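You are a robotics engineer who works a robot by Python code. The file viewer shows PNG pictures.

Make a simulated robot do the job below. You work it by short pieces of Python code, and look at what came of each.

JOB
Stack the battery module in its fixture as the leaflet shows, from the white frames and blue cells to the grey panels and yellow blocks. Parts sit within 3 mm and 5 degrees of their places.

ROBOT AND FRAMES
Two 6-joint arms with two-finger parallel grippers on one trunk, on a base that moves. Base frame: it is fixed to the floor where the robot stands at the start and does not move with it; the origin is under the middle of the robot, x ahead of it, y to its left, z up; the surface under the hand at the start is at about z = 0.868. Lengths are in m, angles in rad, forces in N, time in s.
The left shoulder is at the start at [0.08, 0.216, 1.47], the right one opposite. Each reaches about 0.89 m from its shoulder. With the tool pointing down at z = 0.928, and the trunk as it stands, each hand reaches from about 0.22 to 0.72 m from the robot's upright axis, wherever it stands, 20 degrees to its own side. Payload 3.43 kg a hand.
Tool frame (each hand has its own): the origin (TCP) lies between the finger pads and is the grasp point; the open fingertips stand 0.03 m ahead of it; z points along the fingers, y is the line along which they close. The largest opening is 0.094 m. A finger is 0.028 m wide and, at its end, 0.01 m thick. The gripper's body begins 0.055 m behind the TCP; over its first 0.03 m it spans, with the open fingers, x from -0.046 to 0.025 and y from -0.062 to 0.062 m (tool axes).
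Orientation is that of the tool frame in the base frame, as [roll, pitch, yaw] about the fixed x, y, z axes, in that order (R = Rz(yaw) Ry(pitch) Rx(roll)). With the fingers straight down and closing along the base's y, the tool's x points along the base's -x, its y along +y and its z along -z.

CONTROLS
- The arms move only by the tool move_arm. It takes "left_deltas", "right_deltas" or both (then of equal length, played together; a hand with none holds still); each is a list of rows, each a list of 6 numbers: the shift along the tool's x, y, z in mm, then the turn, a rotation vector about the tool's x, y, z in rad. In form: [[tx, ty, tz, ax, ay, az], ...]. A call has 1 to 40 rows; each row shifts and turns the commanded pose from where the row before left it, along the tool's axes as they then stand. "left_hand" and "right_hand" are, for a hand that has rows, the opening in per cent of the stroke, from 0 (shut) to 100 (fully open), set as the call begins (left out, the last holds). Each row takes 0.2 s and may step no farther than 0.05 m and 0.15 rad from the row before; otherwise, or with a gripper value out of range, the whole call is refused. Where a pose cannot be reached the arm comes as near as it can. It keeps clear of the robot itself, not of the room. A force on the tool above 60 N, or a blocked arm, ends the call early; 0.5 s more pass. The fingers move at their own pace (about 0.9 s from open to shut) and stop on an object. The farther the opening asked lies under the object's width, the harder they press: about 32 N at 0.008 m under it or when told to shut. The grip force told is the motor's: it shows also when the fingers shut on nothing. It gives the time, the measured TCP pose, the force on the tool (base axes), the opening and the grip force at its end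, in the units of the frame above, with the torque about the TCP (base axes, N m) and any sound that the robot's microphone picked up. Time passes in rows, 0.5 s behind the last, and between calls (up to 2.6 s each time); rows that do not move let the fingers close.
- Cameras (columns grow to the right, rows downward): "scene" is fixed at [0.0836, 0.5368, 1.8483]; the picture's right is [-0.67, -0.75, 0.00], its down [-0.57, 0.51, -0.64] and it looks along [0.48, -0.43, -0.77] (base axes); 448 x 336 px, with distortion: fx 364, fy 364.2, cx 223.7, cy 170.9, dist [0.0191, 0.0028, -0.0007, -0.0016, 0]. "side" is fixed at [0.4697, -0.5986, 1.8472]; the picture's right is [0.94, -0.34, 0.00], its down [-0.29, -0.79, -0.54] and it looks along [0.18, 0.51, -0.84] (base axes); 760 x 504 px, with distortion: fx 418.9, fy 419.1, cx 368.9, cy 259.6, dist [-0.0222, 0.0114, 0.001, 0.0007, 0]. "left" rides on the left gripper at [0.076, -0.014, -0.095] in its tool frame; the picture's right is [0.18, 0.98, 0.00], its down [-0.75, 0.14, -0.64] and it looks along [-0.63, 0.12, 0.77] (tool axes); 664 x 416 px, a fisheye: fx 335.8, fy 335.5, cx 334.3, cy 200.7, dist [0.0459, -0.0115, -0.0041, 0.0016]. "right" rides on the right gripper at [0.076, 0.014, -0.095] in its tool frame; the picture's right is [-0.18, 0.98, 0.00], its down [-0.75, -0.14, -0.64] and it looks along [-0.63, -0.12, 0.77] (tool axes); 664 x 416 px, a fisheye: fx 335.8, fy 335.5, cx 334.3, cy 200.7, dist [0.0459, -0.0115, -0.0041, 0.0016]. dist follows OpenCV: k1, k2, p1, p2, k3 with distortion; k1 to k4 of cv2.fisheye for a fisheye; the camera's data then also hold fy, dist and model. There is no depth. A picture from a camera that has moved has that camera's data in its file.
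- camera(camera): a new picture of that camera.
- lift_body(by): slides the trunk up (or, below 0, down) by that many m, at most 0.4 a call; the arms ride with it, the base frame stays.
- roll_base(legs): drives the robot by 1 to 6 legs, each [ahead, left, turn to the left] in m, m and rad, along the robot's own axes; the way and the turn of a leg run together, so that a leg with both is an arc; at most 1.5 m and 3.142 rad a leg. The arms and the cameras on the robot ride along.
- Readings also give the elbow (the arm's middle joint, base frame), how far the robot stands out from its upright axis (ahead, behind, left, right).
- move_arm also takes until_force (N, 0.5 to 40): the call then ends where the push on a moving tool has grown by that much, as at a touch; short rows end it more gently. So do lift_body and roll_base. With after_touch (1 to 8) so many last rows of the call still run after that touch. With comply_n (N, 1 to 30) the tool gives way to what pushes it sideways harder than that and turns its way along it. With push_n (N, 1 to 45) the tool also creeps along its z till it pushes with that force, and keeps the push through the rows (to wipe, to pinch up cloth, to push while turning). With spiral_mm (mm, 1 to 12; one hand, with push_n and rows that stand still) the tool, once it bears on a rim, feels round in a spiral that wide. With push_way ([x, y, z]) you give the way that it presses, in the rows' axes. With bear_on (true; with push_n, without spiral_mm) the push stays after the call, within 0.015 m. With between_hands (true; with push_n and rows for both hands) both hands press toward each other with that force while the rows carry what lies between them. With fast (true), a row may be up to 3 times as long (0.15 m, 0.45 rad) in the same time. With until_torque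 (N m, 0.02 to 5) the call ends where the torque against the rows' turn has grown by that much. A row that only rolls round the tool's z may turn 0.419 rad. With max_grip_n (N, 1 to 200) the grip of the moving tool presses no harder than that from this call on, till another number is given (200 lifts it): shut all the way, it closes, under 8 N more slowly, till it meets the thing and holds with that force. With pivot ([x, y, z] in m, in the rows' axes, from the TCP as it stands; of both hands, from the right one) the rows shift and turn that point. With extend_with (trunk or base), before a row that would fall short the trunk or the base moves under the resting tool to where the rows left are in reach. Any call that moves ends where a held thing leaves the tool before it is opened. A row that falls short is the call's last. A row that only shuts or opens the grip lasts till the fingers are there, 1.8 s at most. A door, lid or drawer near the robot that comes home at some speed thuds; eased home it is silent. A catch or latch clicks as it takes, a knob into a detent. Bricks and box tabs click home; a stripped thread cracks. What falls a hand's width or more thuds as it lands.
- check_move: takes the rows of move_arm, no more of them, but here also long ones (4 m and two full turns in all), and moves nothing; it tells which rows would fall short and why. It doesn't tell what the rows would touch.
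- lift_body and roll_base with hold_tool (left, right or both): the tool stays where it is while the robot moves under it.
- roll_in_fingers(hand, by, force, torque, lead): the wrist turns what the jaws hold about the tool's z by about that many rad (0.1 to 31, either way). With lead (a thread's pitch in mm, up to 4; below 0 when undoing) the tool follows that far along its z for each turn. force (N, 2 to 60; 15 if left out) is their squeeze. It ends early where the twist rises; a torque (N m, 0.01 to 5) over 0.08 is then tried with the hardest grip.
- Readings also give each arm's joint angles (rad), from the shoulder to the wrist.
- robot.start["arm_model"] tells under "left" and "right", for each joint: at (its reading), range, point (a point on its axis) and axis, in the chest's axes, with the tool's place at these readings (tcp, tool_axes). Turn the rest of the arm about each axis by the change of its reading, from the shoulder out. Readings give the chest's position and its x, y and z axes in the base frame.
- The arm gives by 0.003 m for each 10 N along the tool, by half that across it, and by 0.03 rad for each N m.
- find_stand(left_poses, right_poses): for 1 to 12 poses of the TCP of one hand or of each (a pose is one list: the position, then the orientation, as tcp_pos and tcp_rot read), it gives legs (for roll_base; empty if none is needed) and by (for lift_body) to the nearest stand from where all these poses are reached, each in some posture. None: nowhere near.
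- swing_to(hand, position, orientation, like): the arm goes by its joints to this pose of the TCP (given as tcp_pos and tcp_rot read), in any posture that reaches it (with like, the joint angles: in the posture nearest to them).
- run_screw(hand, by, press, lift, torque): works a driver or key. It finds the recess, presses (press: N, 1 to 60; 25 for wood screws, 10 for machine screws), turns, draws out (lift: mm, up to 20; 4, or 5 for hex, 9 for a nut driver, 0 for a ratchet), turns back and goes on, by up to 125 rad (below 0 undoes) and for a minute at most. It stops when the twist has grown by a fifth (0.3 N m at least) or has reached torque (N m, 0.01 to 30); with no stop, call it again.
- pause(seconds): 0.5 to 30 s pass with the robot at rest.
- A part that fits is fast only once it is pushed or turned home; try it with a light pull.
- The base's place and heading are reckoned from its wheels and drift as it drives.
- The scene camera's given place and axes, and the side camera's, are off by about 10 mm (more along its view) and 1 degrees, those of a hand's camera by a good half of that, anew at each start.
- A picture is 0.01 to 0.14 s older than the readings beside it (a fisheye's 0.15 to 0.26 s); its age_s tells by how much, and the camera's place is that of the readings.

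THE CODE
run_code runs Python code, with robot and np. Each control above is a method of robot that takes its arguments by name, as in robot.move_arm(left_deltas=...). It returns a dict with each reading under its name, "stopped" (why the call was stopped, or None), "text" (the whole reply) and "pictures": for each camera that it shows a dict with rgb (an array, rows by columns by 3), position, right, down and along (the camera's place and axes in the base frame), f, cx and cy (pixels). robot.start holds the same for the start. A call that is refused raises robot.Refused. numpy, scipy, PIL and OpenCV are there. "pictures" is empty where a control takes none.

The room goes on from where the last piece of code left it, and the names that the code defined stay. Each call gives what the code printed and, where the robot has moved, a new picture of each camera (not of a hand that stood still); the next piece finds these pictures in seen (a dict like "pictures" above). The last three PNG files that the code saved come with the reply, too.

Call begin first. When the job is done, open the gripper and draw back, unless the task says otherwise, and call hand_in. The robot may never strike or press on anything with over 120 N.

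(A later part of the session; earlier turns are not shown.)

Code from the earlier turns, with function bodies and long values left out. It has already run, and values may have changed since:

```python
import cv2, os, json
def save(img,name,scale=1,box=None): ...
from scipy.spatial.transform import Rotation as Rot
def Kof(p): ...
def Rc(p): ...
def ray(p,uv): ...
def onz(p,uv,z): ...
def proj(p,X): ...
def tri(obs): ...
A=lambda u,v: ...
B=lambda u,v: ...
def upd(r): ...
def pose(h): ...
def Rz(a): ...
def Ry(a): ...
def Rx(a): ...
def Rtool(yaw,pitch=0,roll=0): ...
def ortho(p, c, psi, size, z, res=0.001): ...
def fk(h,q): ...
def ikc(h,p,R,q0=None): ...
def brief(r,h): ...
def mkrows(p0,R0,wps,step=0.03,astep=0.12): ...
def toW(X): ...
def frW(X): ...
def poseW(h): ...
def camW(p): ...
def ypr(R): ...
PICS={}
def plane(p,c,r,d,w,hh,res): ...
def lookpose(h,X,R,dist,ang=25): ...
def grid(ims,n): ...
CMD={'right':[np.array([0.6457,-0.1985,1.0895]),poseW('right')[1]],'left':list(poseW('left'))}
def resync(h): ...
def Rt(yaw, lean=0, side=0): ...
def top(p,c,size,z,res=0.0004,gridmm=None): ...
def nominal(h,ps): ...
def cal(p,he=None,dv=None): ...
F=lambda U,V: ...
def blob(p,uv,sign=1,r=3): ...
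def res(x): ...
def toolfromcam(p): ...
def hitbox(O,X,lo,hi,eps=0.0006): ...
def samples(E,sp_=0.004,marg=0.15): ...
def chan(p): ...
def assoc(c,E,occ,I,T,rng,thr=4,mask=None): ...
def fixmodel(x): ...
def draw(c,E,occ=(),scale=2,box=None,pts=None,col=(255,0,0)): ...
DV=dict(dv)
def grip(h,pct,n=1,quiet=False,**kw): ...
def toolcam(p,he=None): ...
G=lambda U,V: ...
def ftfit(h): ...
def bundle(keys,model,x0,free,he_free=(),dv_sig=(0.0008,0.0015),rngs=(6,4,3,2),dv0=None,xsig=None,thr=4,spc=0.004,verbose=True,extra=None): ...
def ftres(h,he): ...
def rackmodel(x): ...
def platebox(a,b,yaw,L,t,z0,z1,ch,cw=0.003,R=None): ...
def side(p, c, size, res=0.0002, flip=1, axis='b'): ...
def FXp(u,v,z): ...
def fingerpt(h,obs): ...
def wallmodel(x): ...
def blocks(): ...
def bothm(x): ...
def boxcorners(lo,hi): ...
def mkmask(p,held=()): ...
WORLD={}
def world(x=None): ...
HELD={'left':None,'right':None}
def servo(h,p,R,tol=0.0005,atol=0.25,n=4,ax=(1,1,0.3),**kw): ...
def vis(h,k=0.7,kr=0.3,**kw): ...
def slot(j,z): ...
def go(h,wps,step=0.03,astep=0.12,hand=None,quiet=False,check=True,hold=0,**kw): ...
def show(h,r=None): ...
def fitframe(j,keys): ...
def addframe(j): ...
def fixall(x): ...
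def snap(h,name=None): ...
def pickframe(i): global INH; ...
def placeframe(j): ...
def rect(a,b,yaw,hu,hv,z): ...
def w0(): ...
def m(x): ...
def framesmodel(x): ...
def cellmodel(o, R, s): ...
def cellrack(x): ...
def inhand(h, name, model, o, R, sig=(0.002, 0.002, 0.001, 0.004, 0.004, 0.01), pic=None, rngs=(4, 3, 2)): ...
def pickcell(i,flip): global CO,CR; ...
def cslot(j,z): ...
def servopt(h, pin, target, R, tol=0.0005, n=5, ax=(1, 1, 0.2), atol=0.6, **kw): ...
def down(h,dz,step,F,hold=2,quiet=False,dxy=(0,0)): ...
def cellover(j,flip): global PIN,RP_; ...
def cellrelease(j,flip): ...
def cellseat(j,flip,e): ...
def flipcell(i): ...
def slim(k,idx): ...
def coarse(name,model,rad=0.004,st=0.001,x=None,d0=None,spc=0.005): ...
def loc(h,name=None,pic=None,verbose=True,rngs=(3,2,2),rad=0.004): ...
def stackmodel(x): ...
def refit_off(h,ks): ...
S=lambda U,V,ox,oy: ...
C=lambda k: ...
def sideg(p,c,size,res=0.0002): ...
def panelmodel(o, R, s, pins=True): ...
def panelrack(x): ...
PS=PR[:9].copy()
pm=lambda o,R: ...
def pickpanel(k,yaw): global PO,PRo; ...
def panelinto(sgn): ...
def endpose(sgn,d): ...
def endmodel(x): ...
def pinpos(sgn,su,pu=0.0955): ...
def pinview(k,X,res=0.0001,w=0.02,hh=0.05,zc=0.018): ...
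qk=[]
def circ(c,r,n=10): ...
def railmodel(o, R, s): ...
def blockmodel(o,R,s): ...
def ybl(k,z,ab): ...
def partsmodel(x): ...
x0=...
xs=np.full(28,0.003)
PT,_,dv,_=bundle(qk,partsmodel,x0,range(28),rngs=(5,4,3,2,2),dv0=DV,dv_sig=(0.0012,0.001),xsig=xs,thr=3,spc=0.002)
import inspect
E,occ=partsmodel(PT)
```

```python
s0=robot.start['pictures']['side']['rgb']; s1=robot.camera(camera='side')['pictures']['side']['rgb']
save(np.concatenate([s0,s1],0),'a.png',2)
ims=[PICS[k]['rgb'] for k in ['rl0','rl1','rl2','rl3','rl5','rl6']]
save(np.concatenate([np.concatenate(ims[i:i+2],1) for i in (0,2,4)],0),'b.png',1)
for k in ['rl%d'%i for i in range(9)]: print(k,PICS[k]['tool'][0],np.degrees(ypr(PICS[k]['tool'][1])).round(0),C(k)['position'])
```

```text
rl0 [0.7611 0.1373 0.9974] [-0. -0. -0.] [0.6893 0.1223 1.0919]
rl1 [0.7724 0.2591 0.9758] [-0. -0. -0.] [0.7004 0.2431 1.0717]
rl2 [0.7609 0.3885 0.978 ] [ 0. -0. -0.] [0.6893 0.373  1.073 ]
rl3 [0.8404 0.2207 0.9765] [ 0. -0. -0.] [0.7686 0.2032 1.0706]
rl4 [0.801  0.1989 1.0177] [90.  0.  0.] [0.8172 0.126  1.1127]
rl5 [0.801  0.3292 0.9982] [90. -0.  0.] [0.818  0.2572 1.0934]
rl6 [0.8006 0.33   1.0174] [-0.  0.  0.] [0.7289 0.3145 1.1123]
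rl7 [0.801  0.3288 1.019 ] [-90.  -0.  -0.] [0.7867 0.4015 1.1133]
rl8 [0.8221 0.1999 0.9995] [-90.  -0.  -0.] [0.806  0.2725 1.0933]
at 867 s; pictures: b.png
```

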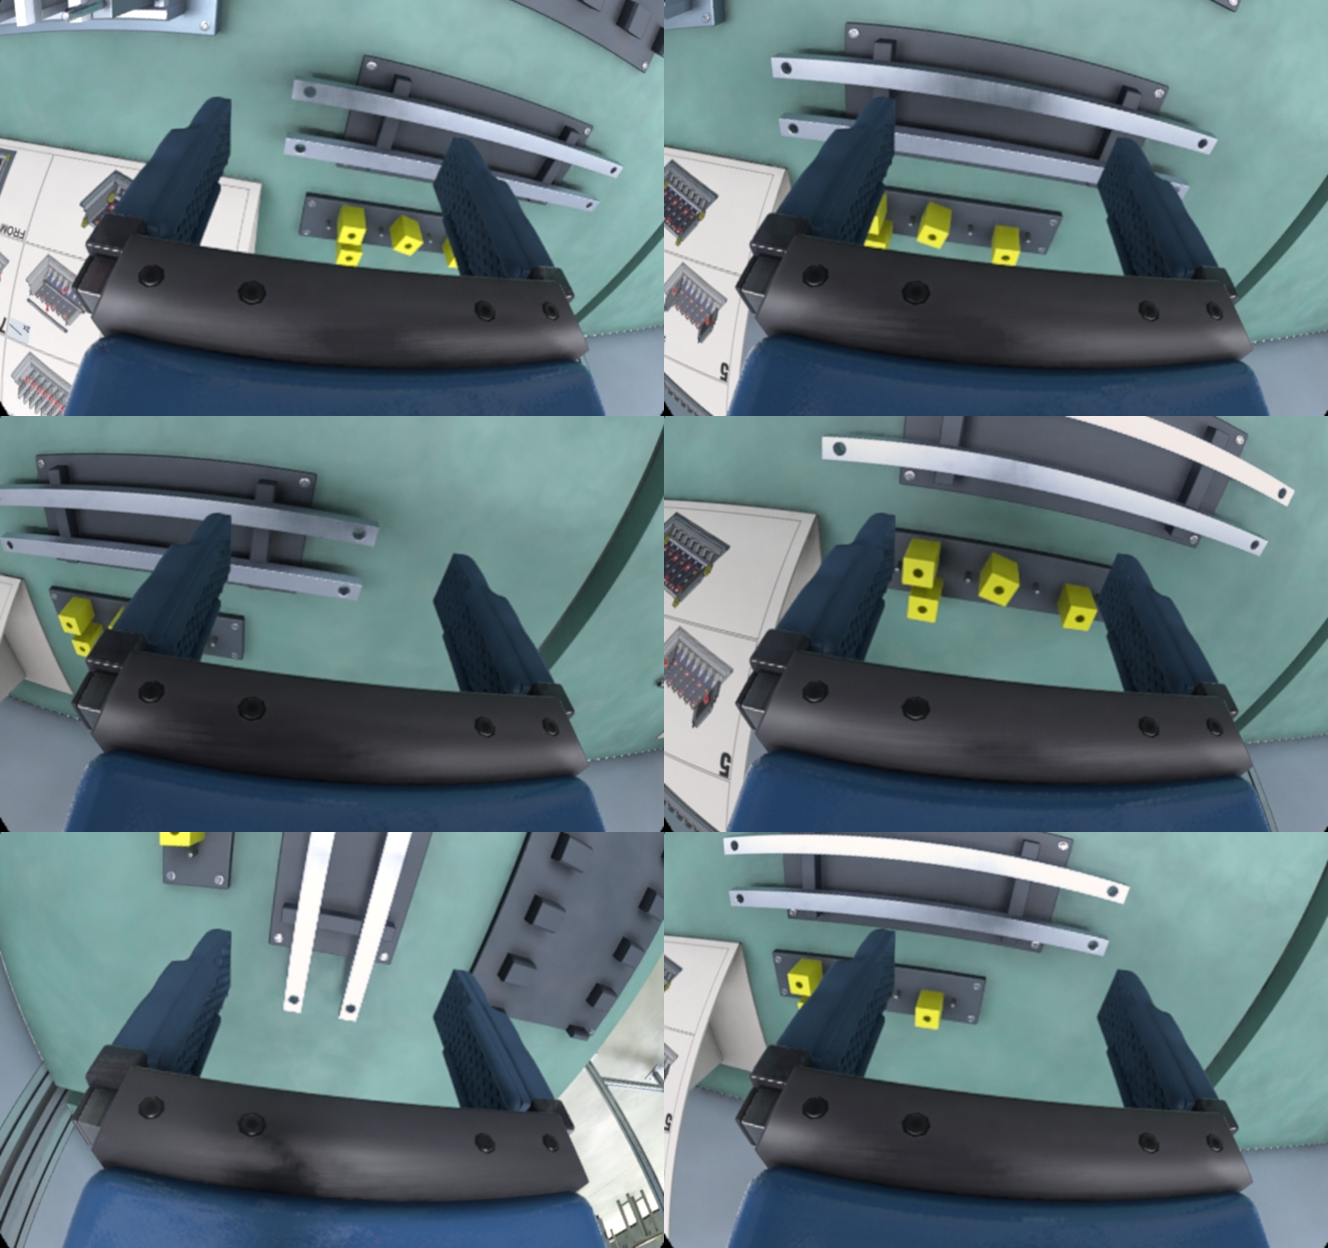

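```python
ims=[]
for k,i,b in [('rl0',1,0.135),('rl0',0,0.135),('rl1',1,0.14),('rl1',1,0.26),('rl2',1,0.385),('rl2',0,0.385)]:
    a=PT[6+3*i]-0.007+(b-PT[7+3*i])*0.0149
    im=plane(C(k),(a,b,0.8846-0.005),(0,-1,0),(0,0,-1),0.06,0.04,0.0001)
    im=(255*(im/255.)**0.7).astype(np.uint8)
    for z in range(0,20,2):
        v=int(200-50+z*10); cv2.line(im,(0,v),(15,v),(255,0,0),1); cv2.putText(im,str(z),(16,v+4),0,0.4,(255,0,0),1)
    ims.append(im)
save(np.concatenate([np.concatenate(ims[i:i+2],1) for i in (0,2,4)],0),'a.png')
save(np.concatenate([s0[20:300,200:600],s1[20:300,200:600]],1),'b.png',2)
```

```text
at 867 s; pictures: a.png, b.png
```

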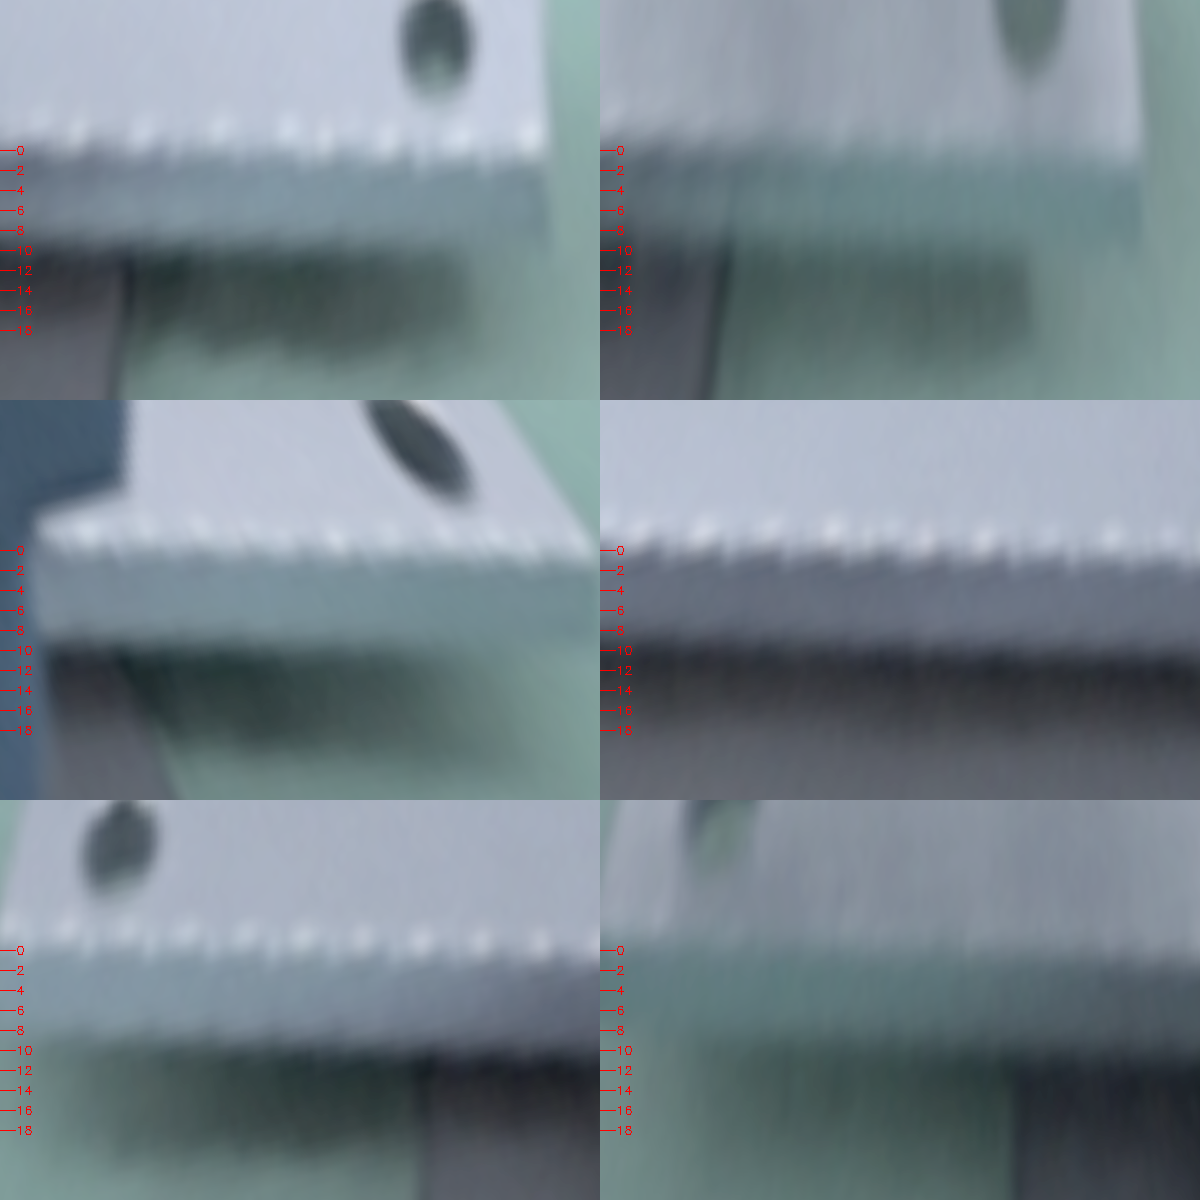

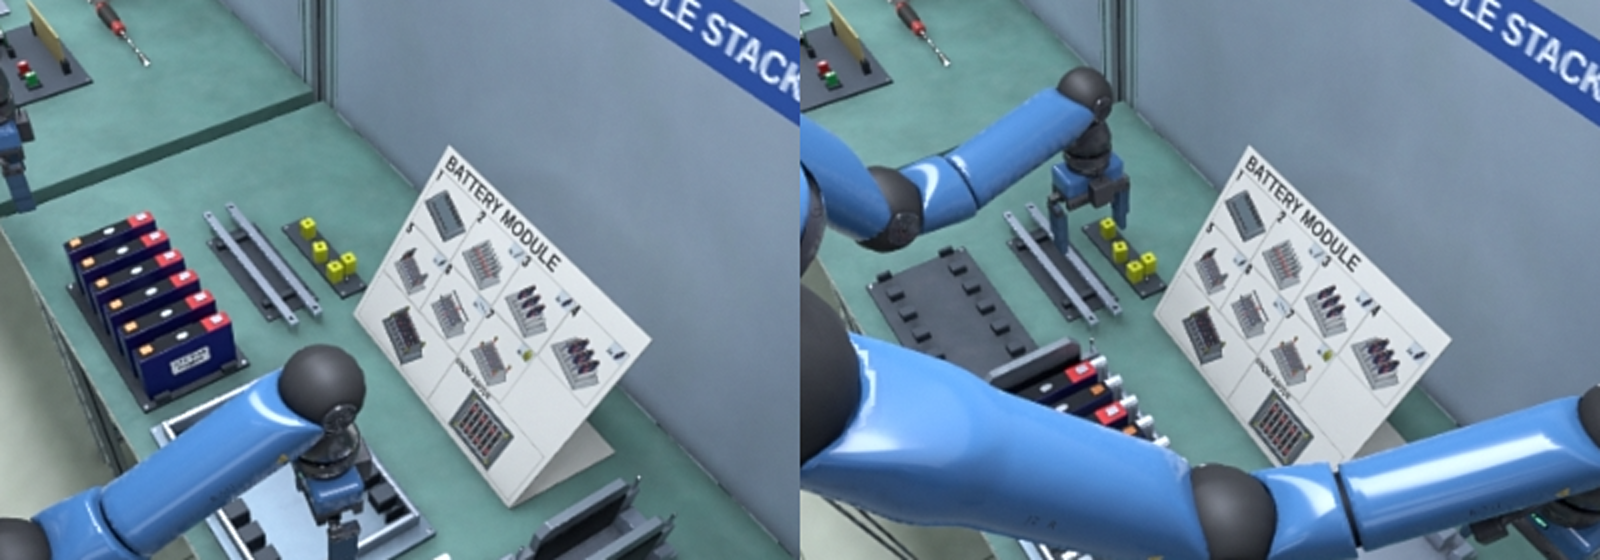

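```python
PT[2]=0.010
ims=[top(C(k),(0.80,0.26),(0.16,0.26),0.868,0.0004,10) for k in ['rl4','rl7','rl1','rl6']]
save(np.concatenate([np.concatenate(ims[i:i+2],1) for i in (0,2)],0),'a.png')
ims=[top(C(k),(0.80,0.26),(0.16,0.26),0.8746,0.0004,10) for k in ['rl4','rl7','rl1','rl6']]
save(np.concatenate([np.concatenate(ims[i:i+2],1) for i in (0,2)],0),'b.png')
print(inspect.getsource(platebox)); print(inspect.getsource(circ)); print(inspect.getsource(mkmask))
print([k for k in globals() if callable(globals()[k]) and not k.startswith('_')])
```

```text
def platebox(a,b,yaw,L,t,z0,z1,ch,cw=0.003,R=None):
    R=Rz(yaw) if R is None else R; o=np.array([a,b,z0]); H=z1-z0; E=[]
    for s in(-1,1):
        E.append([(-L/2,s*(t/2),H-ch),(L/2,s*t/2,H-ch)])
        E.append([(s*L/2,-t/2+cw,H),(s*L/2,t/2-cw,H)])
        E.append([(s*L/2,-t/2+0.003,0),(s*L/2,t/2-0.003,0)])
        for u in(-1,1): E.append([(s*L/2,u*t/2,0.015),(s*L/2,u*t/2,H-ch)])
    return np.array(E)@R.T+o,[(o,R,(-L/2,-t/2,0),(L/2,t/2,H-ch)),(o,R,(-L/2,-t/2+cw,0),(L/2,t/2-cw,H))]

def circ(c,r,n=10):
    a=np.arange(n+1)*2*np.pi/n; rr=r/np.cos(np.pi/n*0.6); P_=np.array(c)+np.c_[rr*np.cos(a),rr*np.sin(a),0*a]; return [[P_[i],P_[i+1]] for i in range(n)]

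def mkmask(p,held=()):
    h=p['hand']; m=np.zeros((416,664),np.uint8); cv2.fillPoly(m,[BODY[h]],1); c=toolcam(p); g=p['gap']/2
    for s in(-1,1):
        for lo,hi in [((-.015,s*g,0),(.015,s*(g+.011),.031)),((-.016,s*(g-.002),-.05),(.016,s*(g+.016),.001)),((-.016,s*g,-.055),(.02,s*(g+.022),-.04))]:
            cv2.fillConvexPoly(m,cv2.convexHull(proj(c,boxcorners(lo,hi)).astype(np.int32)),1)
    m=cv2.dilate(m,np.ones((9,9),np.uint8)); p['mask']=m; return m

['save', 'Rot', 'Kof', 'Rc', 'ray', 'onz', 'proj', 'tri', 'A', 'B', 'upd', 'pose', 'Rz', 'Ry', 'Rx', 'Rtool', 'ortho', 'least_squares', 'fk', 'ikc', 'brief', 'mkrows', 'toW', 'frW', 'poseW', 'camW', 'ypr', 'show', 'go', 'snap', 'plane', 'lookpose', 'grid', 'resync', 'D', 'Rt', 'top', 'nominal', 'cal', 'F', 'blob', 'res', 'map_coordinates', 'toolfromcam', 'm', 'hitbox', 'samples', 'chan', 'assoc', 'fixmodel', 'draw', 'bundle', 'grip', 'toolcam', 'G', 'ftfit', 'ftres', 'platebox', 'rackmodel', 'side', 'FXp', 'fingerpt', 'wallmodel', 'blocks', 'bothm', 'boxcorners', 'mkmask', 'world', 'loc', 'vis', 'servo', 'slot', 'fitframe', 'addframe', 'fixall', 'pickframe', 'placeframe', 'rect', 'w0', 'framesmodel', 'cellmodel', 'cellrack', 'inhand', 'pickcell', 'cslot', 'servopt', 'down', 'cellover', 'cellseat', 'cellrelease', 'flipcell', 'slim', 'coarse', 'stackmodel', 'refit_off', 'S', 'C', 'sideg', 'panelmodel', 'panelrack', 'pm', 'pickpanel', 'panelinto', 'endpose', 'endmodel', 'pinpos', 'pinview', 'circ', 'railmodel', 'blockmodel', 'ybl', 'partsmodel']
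at 867 s; pictures: a.png, b.png
```

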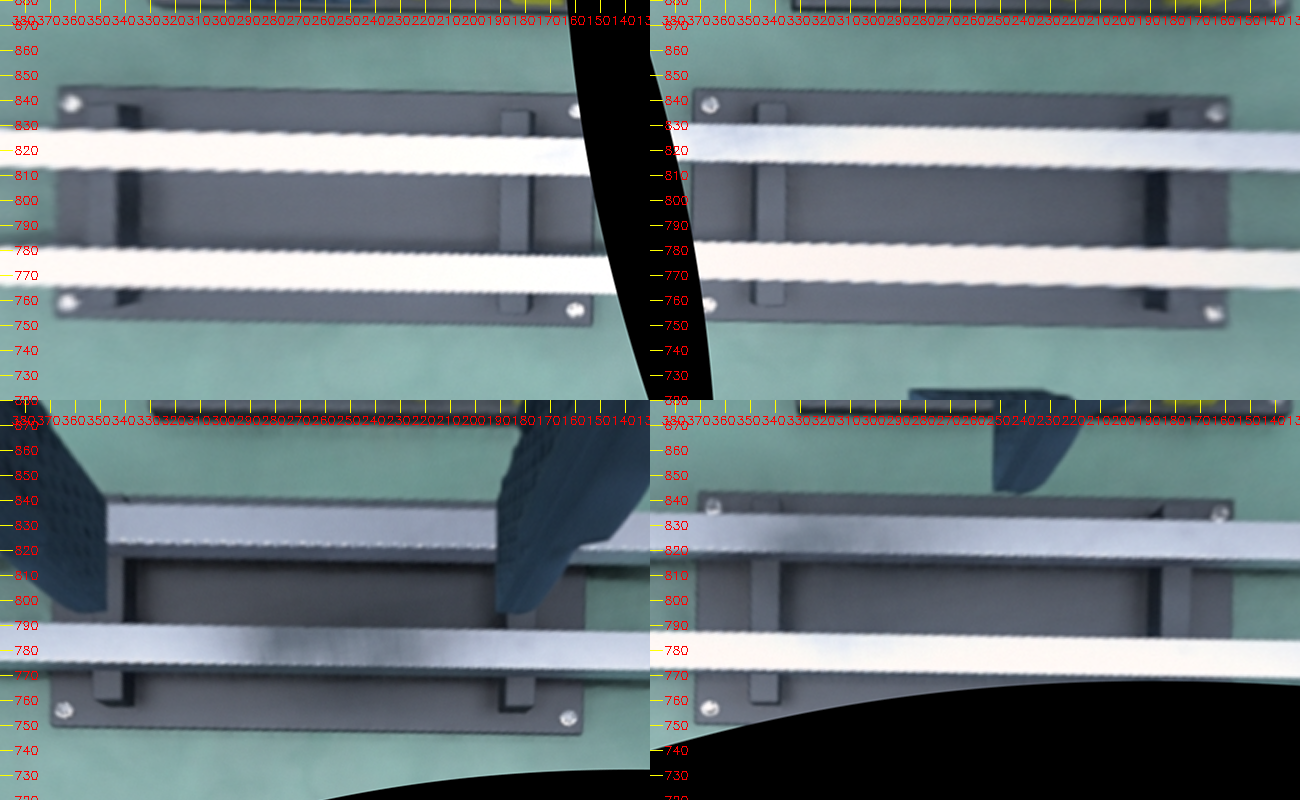

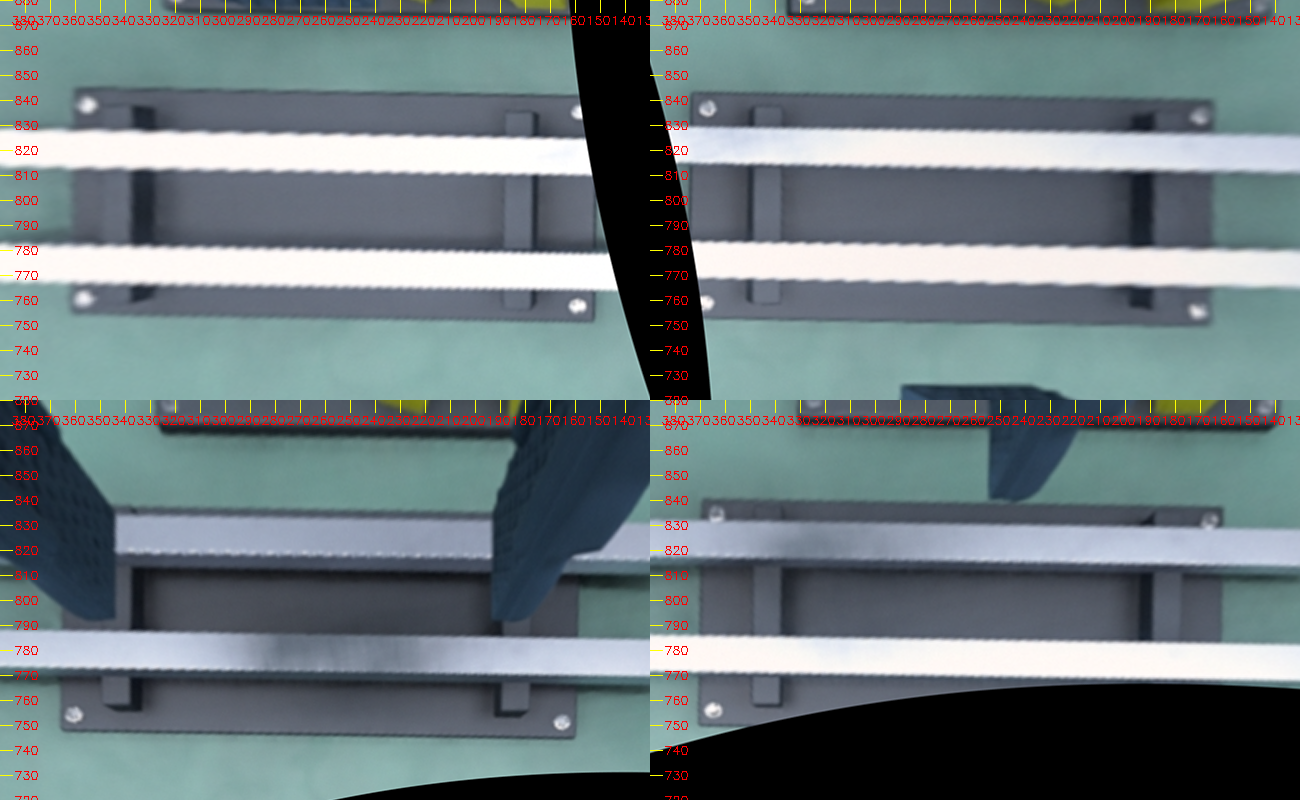

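```python
def traymodel(t):
    a,b,yw,z,wa,wb,sv,sw,sl,zs=t; R=Rz(yw); o=np.array([a,b,0]); E=[]; occ=[]
    for k in(-1,1):
        E+=[[(k*wa/2,-wb/2,z),(k*wa/2,wb/2,z)],[(-wa/2,k*wb/2,z),(wa/2,k*wb/2,z)]]
        for q in(-1,1):
            E+=[[(-sl/2,k*sv+q*sw/2,zs),(sl/2,k*sv+q*sw/2,zs)],[(-sl/2,k*sv+q*sw/2,z),(sl/2,k*sv+q*sw/2,z)],[(q*sl/2,k*sv-sw/2,zs),(q*sl/2,k*sv+sw/2,zs)]]
        occ.append((o,R,(-sl/2,k*sv-sw/2,z),(sl/2,k*sv+sw/2,zs-0.0001)))
    return np.array(E)@R.T+o,occ
def pm2(x):
    E,occ=partsmodel(x[:28]); e,o=traymodel(x[28:]); return np.concatenate([E,e]),occ+o
keys=['rl%d'%i for i in range(9)]
x0=np.r_[PT,0.7965,0.2635,-0.015,0.8626,0.094,0.220,0.080,0.012,0.080,0.8746]
x,_,dv,A_=bundle(keys,pm2,x0,range(38),rngs=(3,2,2),dv0={k:DV[k] for k in keys if k in DV},spc=0.004)
for k in keys: print(k,(dv[k][:3]*1000).round(1),np.degrees(dv[k][3:]).round(2))
E,occ=pm2(x)
save(draw(cal(PICS['rl3'],None,dv['rl3']),E,occ,3,(100,0,664,260)),'a.png')
save(draw(cal(PICS['rl8'],None,dv['rl8']),E,occ,3,(100,0,664,260)),'b.png')
```

```text
n [830, 655, 599, 630, 614, 304, 670, 735, 622] rms 0.29
x [ 0.3057  0.014   0.009   0.1416  0.0038  0.8849  0.7747  0.2635 -0.0149  0.8187  0.2628 -0.0148  0.0198  0.0267  0.0032  0.8948  0.888   0.1742 -0.026
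  0.9171  0.1783 -0.0696  0.8923  0.2267 -0.3031  0.9058  0.287   0.0051  0.7967  0.2631 -0.015   0.8618  0.0965  0.2209  0.0802  0.0107  0.0781  0.8738]
sd(mm) [ 0.51  0.04  0.1   0.23  0.04  0.35  0.17  0.21  0.48  0.21  0.21  0.51  0.07  0.17  0.05  0.36  0.3   0.2   9.76  0.35  0.21  9.83  0.31  0.2   8.21  0.35
  0.25 10.88  0.19  0.2   0.6   0.39  0.16  0.37  0.13  0.09  0.29  0.39]
rl0 [ 0.2  1.1 -0.8] [0.09 0.05 0.  ]
rl1 [ 0.1 -0.1  0.9] [0.03 0.06 0.  ]
rl2 [ 0.4  0.8 -0.3] [ 0.05 -0.06 -0.09]
rl3 [ 0.2 -1.3 -0.9] [ 0.02  0.03 -0.08]
rl4 [-0.4 -0.2  0.5] [-0.11  0.04  0.09]
rl5 [0.1 0.3 0.5] [-0.01  0.02  0.01]
rl6 [0.6 0.7 0.2] [ 0.01  0.06 -0.01]
rl7 [ 1.5  0.4 -0.6] [ 0.06 -0.09  0.13]
rl8 [ 0.   0.3 -1.2] [ 0.12 -0.12  0.01]
at 867 s; pictures: a.png, b.png
```

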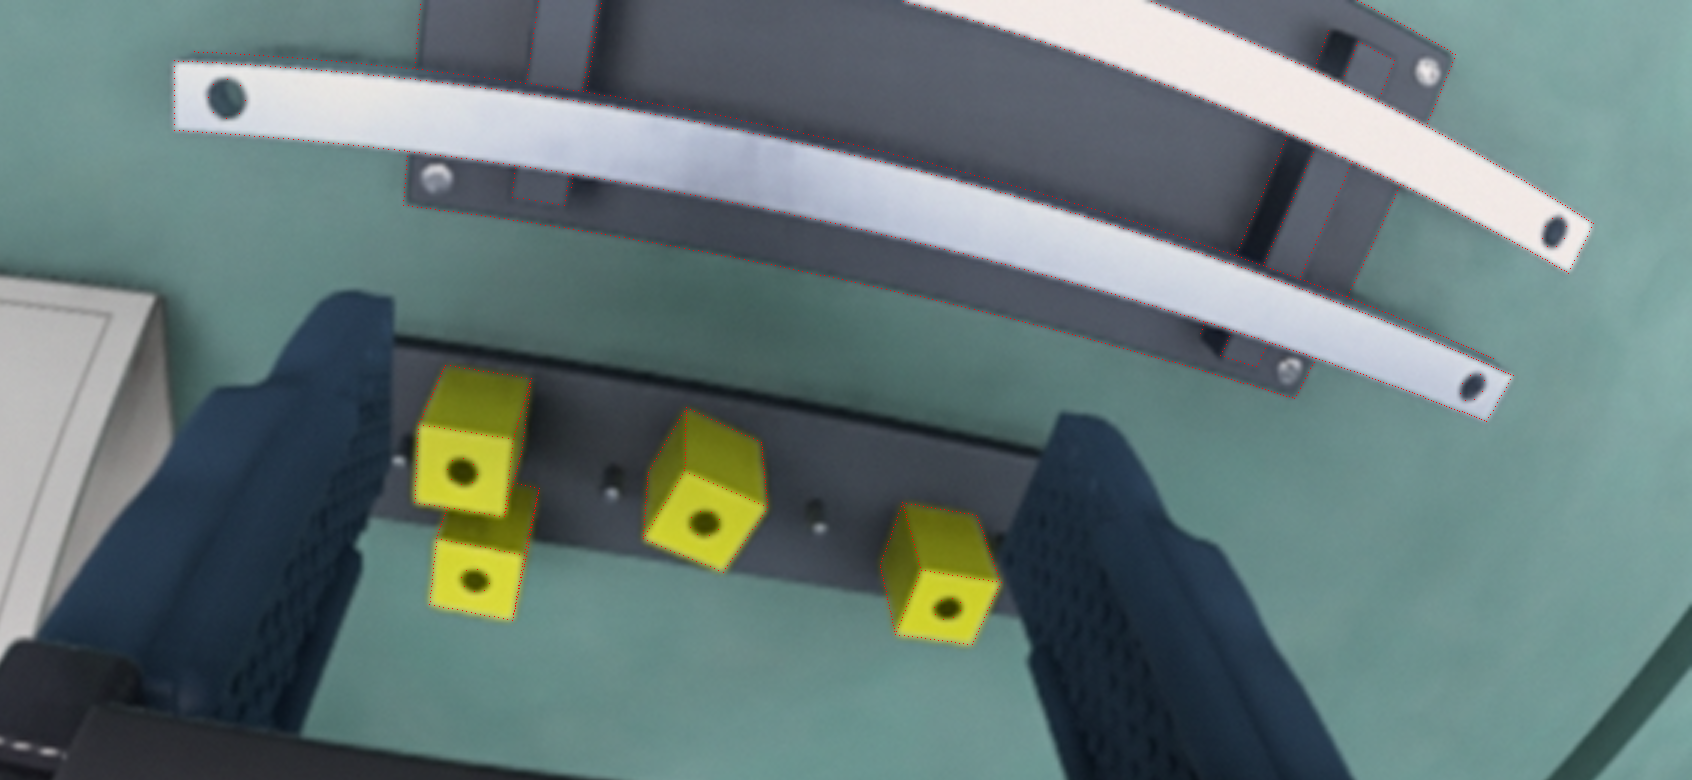

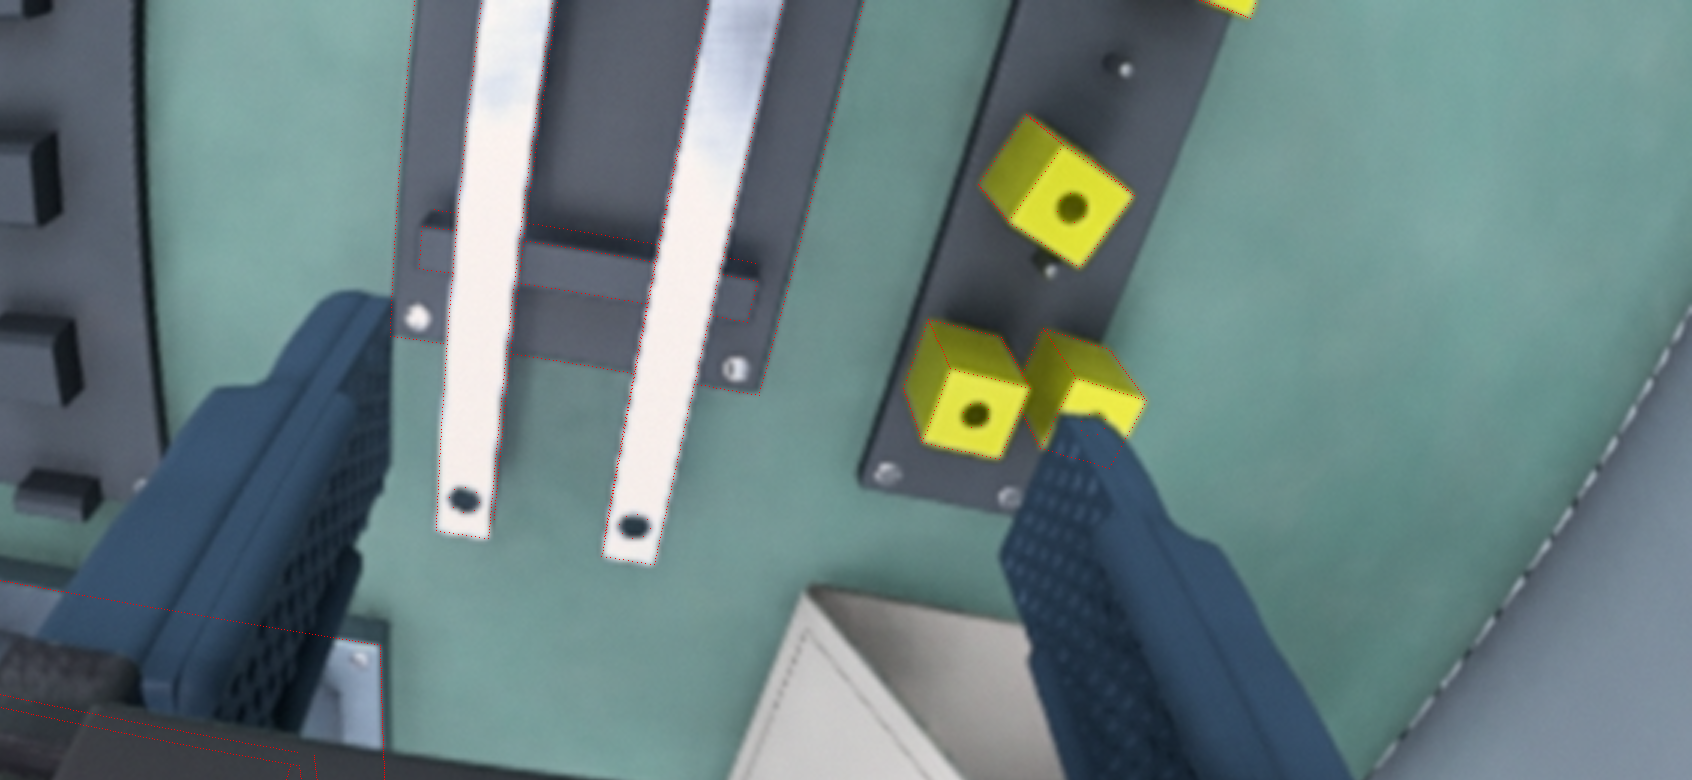

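```python
PT=x[:28].copy(); TR=x[28:].copy(); PT[2]=0.010
for k in keys: DV[k]=dv[k]
WORLD['tray']=traymodel(TR)
for i in range(2): WORLD['r%d'%i]=railmodel(np.array([PT[6+3*i],PT[7+3*i],PT[5]]),Rz(PT[8+3*i]),PT[:5])
for i in range(4): WORLD['y%d'%i]=blockmodel(np.array([PT[16+3*i],PT[17+3*i],PT[15]]),Rz(PT[18+3*i]),PT[12:15])
h='left'; HELD[h]=None
vis(h)
RR=Rt(-90+np.degrees(PT[8]))
go(h,[((PT[6],PT[7],0.945),RR)],hand=32,hold=3,step=0.02)
tp,tR=servo(h,(PT[6],PT[7],0.935),RR,tol=0.0004,atol=0.2,pic='a.png')
```

```text
loc L257 n=825 rms=0.35 sc=[6.54 6.07] pos=[0.8222 0.2002 0.9982] ypr=[-89.93  -0.16  -0.08] dcam=[ 0.1  0.3 -1.4] [ 0.07 -0.1  -0.  ] -cmd=[ 2.2  0.2 -1.8] sd=[0.08 0.09 0.13]
t=868.6 l W=[0.7739 0.2622 0.9475] ypr=[-91.   -0.1  -0.1] F=[-0.6 -0.1 -0.3] T=[ 0.   -0.03 -0.02] gap=0.0297 gf=0.0 q6,7=[-1.588, -1.92]
  servo 0 e=[-1.  -0.9 11. ] er=[ 0.04  0.04 -0.1 ] n=555 rms=0.35 sd=[0.06 0.09 0.11]
  servo 1 e=[ 1.  -0.4 -0.1] er=[-0.04  0.11 -0.09] n=524 rms=0.38 sd=[0.05 0.08 0.1 ]
  servo 2 e=[0.1 0.2 0.1] er=[ 0.    0.11 -0.06] n=526 rms=0.39 sd=[0.05 0.08 0.1 ]
at 870 s; pictures: scene, left, side, a.png
```

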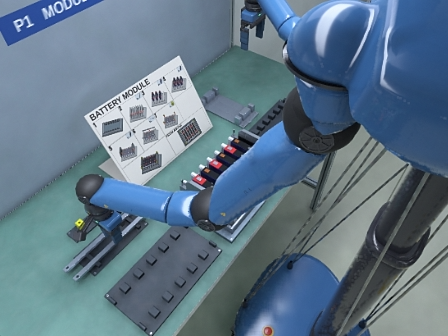

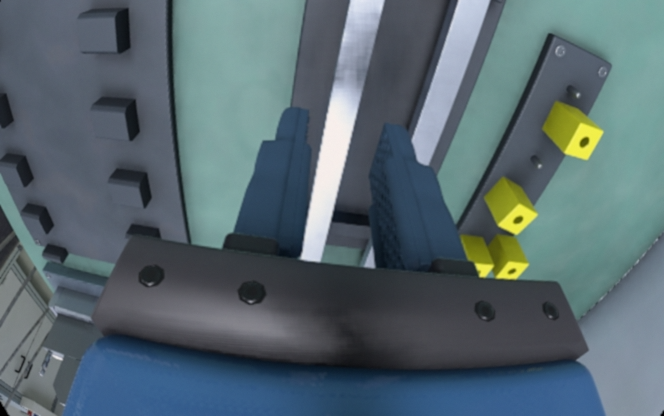

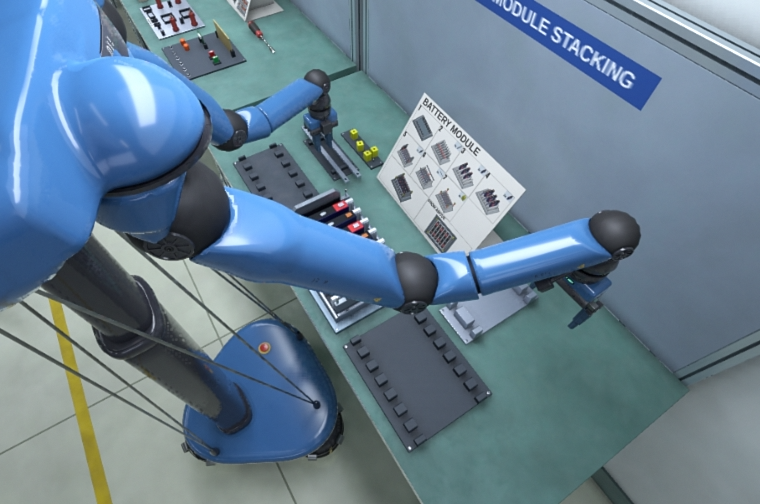

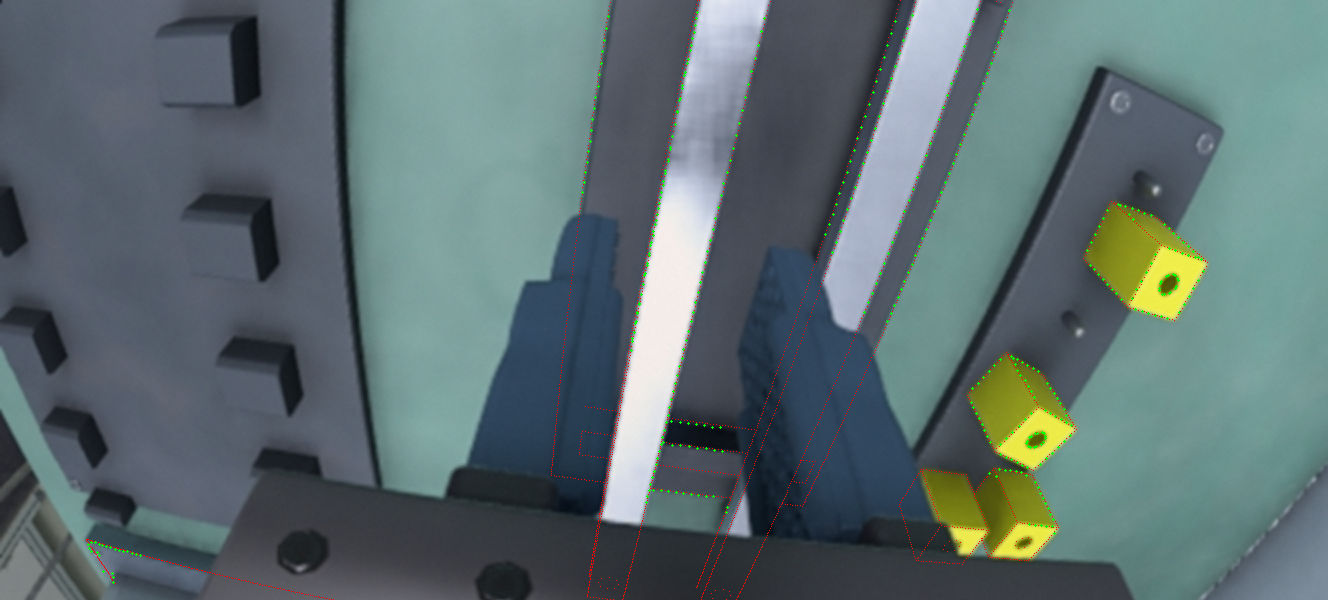

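```python
r=down(h,0.935-0.9058,0.004,8)
assert not r['stopped']
tp,tR=servo(h,(PT[6],PT[7],0.9058),RR,tol=0.0004,atol=0.2,ax=(1,1,0.6))
grip(h,20,1); grip(h,0,4)
tp,tR=loc(h,'rg0',pic='a.png')
ro=tR.T@(np.array([PT[6],PT[7],PT[5]])-tp); rR=tR.T@Rz(PT[8])
print(ro,np.degrees(Rot.from_matrix(rR@(RR.T@Rz(PT[8])).T).as_rotvec()))
```

```text
t=872.6 l W=[0.7725 0.2638 0.904 ] ypr=[-91.   -0.   -0.1] F=[-0.6 -0.8 -0.5] T=[ 0.   -0.03  0.01] gap=0.0297 gf=0.0 q6,7=[-1.438, -1.922]
  servo 0 e=[-0.9 -0.6 -2.1] er=[ 0.06  0.09 -0.03] n=477 rms=0.40 sd=[0.04 0.08 0.09]
  servo 1 e=[0.4 0.1 0.3] er=[ 0.02  0.24 -0.07] n=470 rms=0.42 sd=[0.04 0.08 0.09]
  servo 2 e=[0.4 0.1 0.3] er=[ 0.02  0.23 -0.08] n=471 rms=0.42 sd=[0.04 0.08 0.09]
  servo 3 e=[-0.   0.9 -0.3] er=[ 0.07  0.1  -0.08] n=467 rms=0.39 sd=[0.04 0.08 0.09]
  servo 4 e=[-0.5  0.3  0.6] er=[ 0.02  0.17 -0.12] n=473 rms=0.41 sd=[0.04 0.08 0.09]
t=877.0 l W=[0.7739 0.2631 0.9063] ypr=[-90.9   0.1   0.5] F=[0.1 0.1 0. ] T=[ 0.    0.05 -0.03] gap=0.0189 gf=0.0 q6,7=[-1.436, -1.925]
t=878.8 l W=[0.7736 0.2627 0.9068] ypr=[-90.9   0.2   0.5] F=[-0.9 -0.6  1.5] T=[ 0.09  0.02 -0.02] gap=0.0132 gf=32.0 q6,7=[-1.44, -1.925]
  loc rg0 n=440 rms=0.41 sc=[5.85 5.56] pos=[0.7739 0.2635 0.9064] ypr=[-91.     0.12   0.51] dcam=[ 0.2 -0.2  0.5] [ 0.07 -0.06  0.03] -cmd=[-0.5 -0.2  0.2] sd=[0.06 0.09 0.1 ]
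[0.     0.0006 0.0215] [ 0.5087  0.1189 -0.1433]
at 879 s; pictures: scene, left, side, a.png
```

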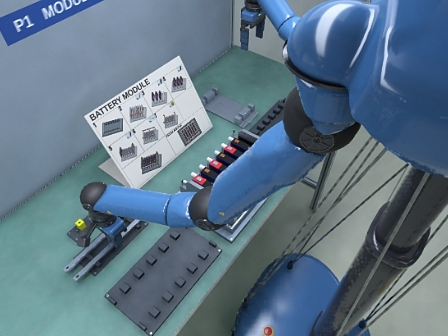

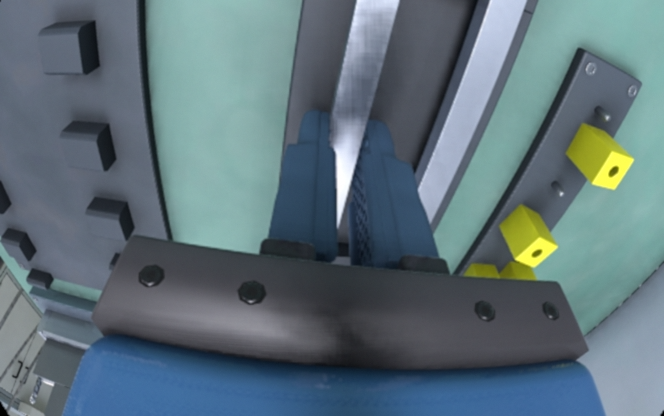

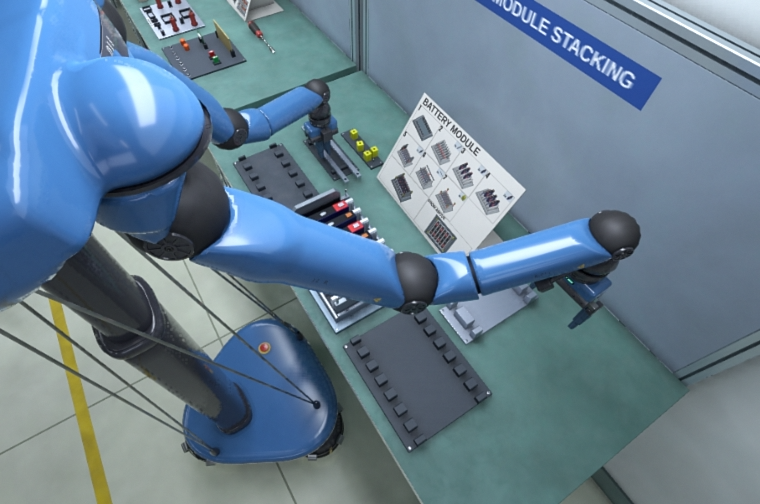

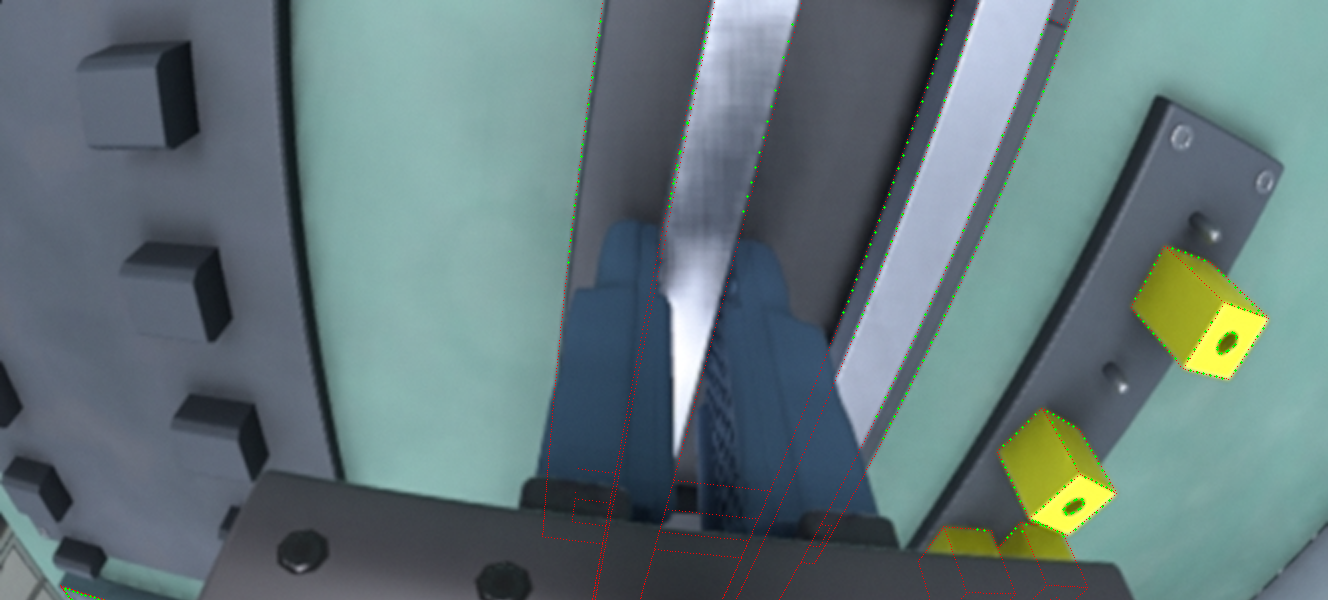

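```python
del WORLD['r0']
HELD[h]=[((-0.153,-0.007,0.0215),(0.153,0.007,0.0315))]
r=down(h,-0.02,0.003,12,hold=3)
p=CMD[h][0]; go(h,[((p[0],p[1],1.04),RR)],step=0.02,hold=4)
tp,tR=loc(h,'rg1')
rm=lambda o,R: railmodel(o,R,PT[:5])
ro1,rR1=inhand(h,'rg1',rm,ro,RR.T@Rz(PT[8]),sig=(1e-5,.002,.001,.001,.01,.01),pic='a.png')
print(ro1)
```

```text
t=881.0 l W=[0.7743 0.2641 0.9242] ypr=[-90.9   0.2   0.5] F=[ 0.3 -0.7 -1.8] T=[-0.01  0.   -0.01] gap=0.0132 gf=31.6 q6,7=[-1.503, -1.925]
t=883.1 l W=[0.7735 0.2633 1.0385] ypr=[-90.9   0.1   0.5] F=[-0.4  0.9 -0.6] T=[0.   0.   0.01] gap=0.0132 gf=31.8 q6,7=[-1.864, -1.922]
  loc rg1 n=454 rms=0.29 sc=[6.95 6.76] pos=[0.774  0.2632 1.0382] ypr=[-90.97   0.12   0.51] dcam=[ 0.8 -0.4 -1.1] [ 0.01 -0.04  0.02] -cmd=[-0.4 -0.5 -1.8] sd=[0.14 0.19 0.19]
  inhand n 75 rms 0.43 d mm [-0.    0.22 -0.79] deg [-0.    0.14  0.15]
[0.     0.0009 0.0207]
at 883 s; pictures: scene, left, side, a.png
```

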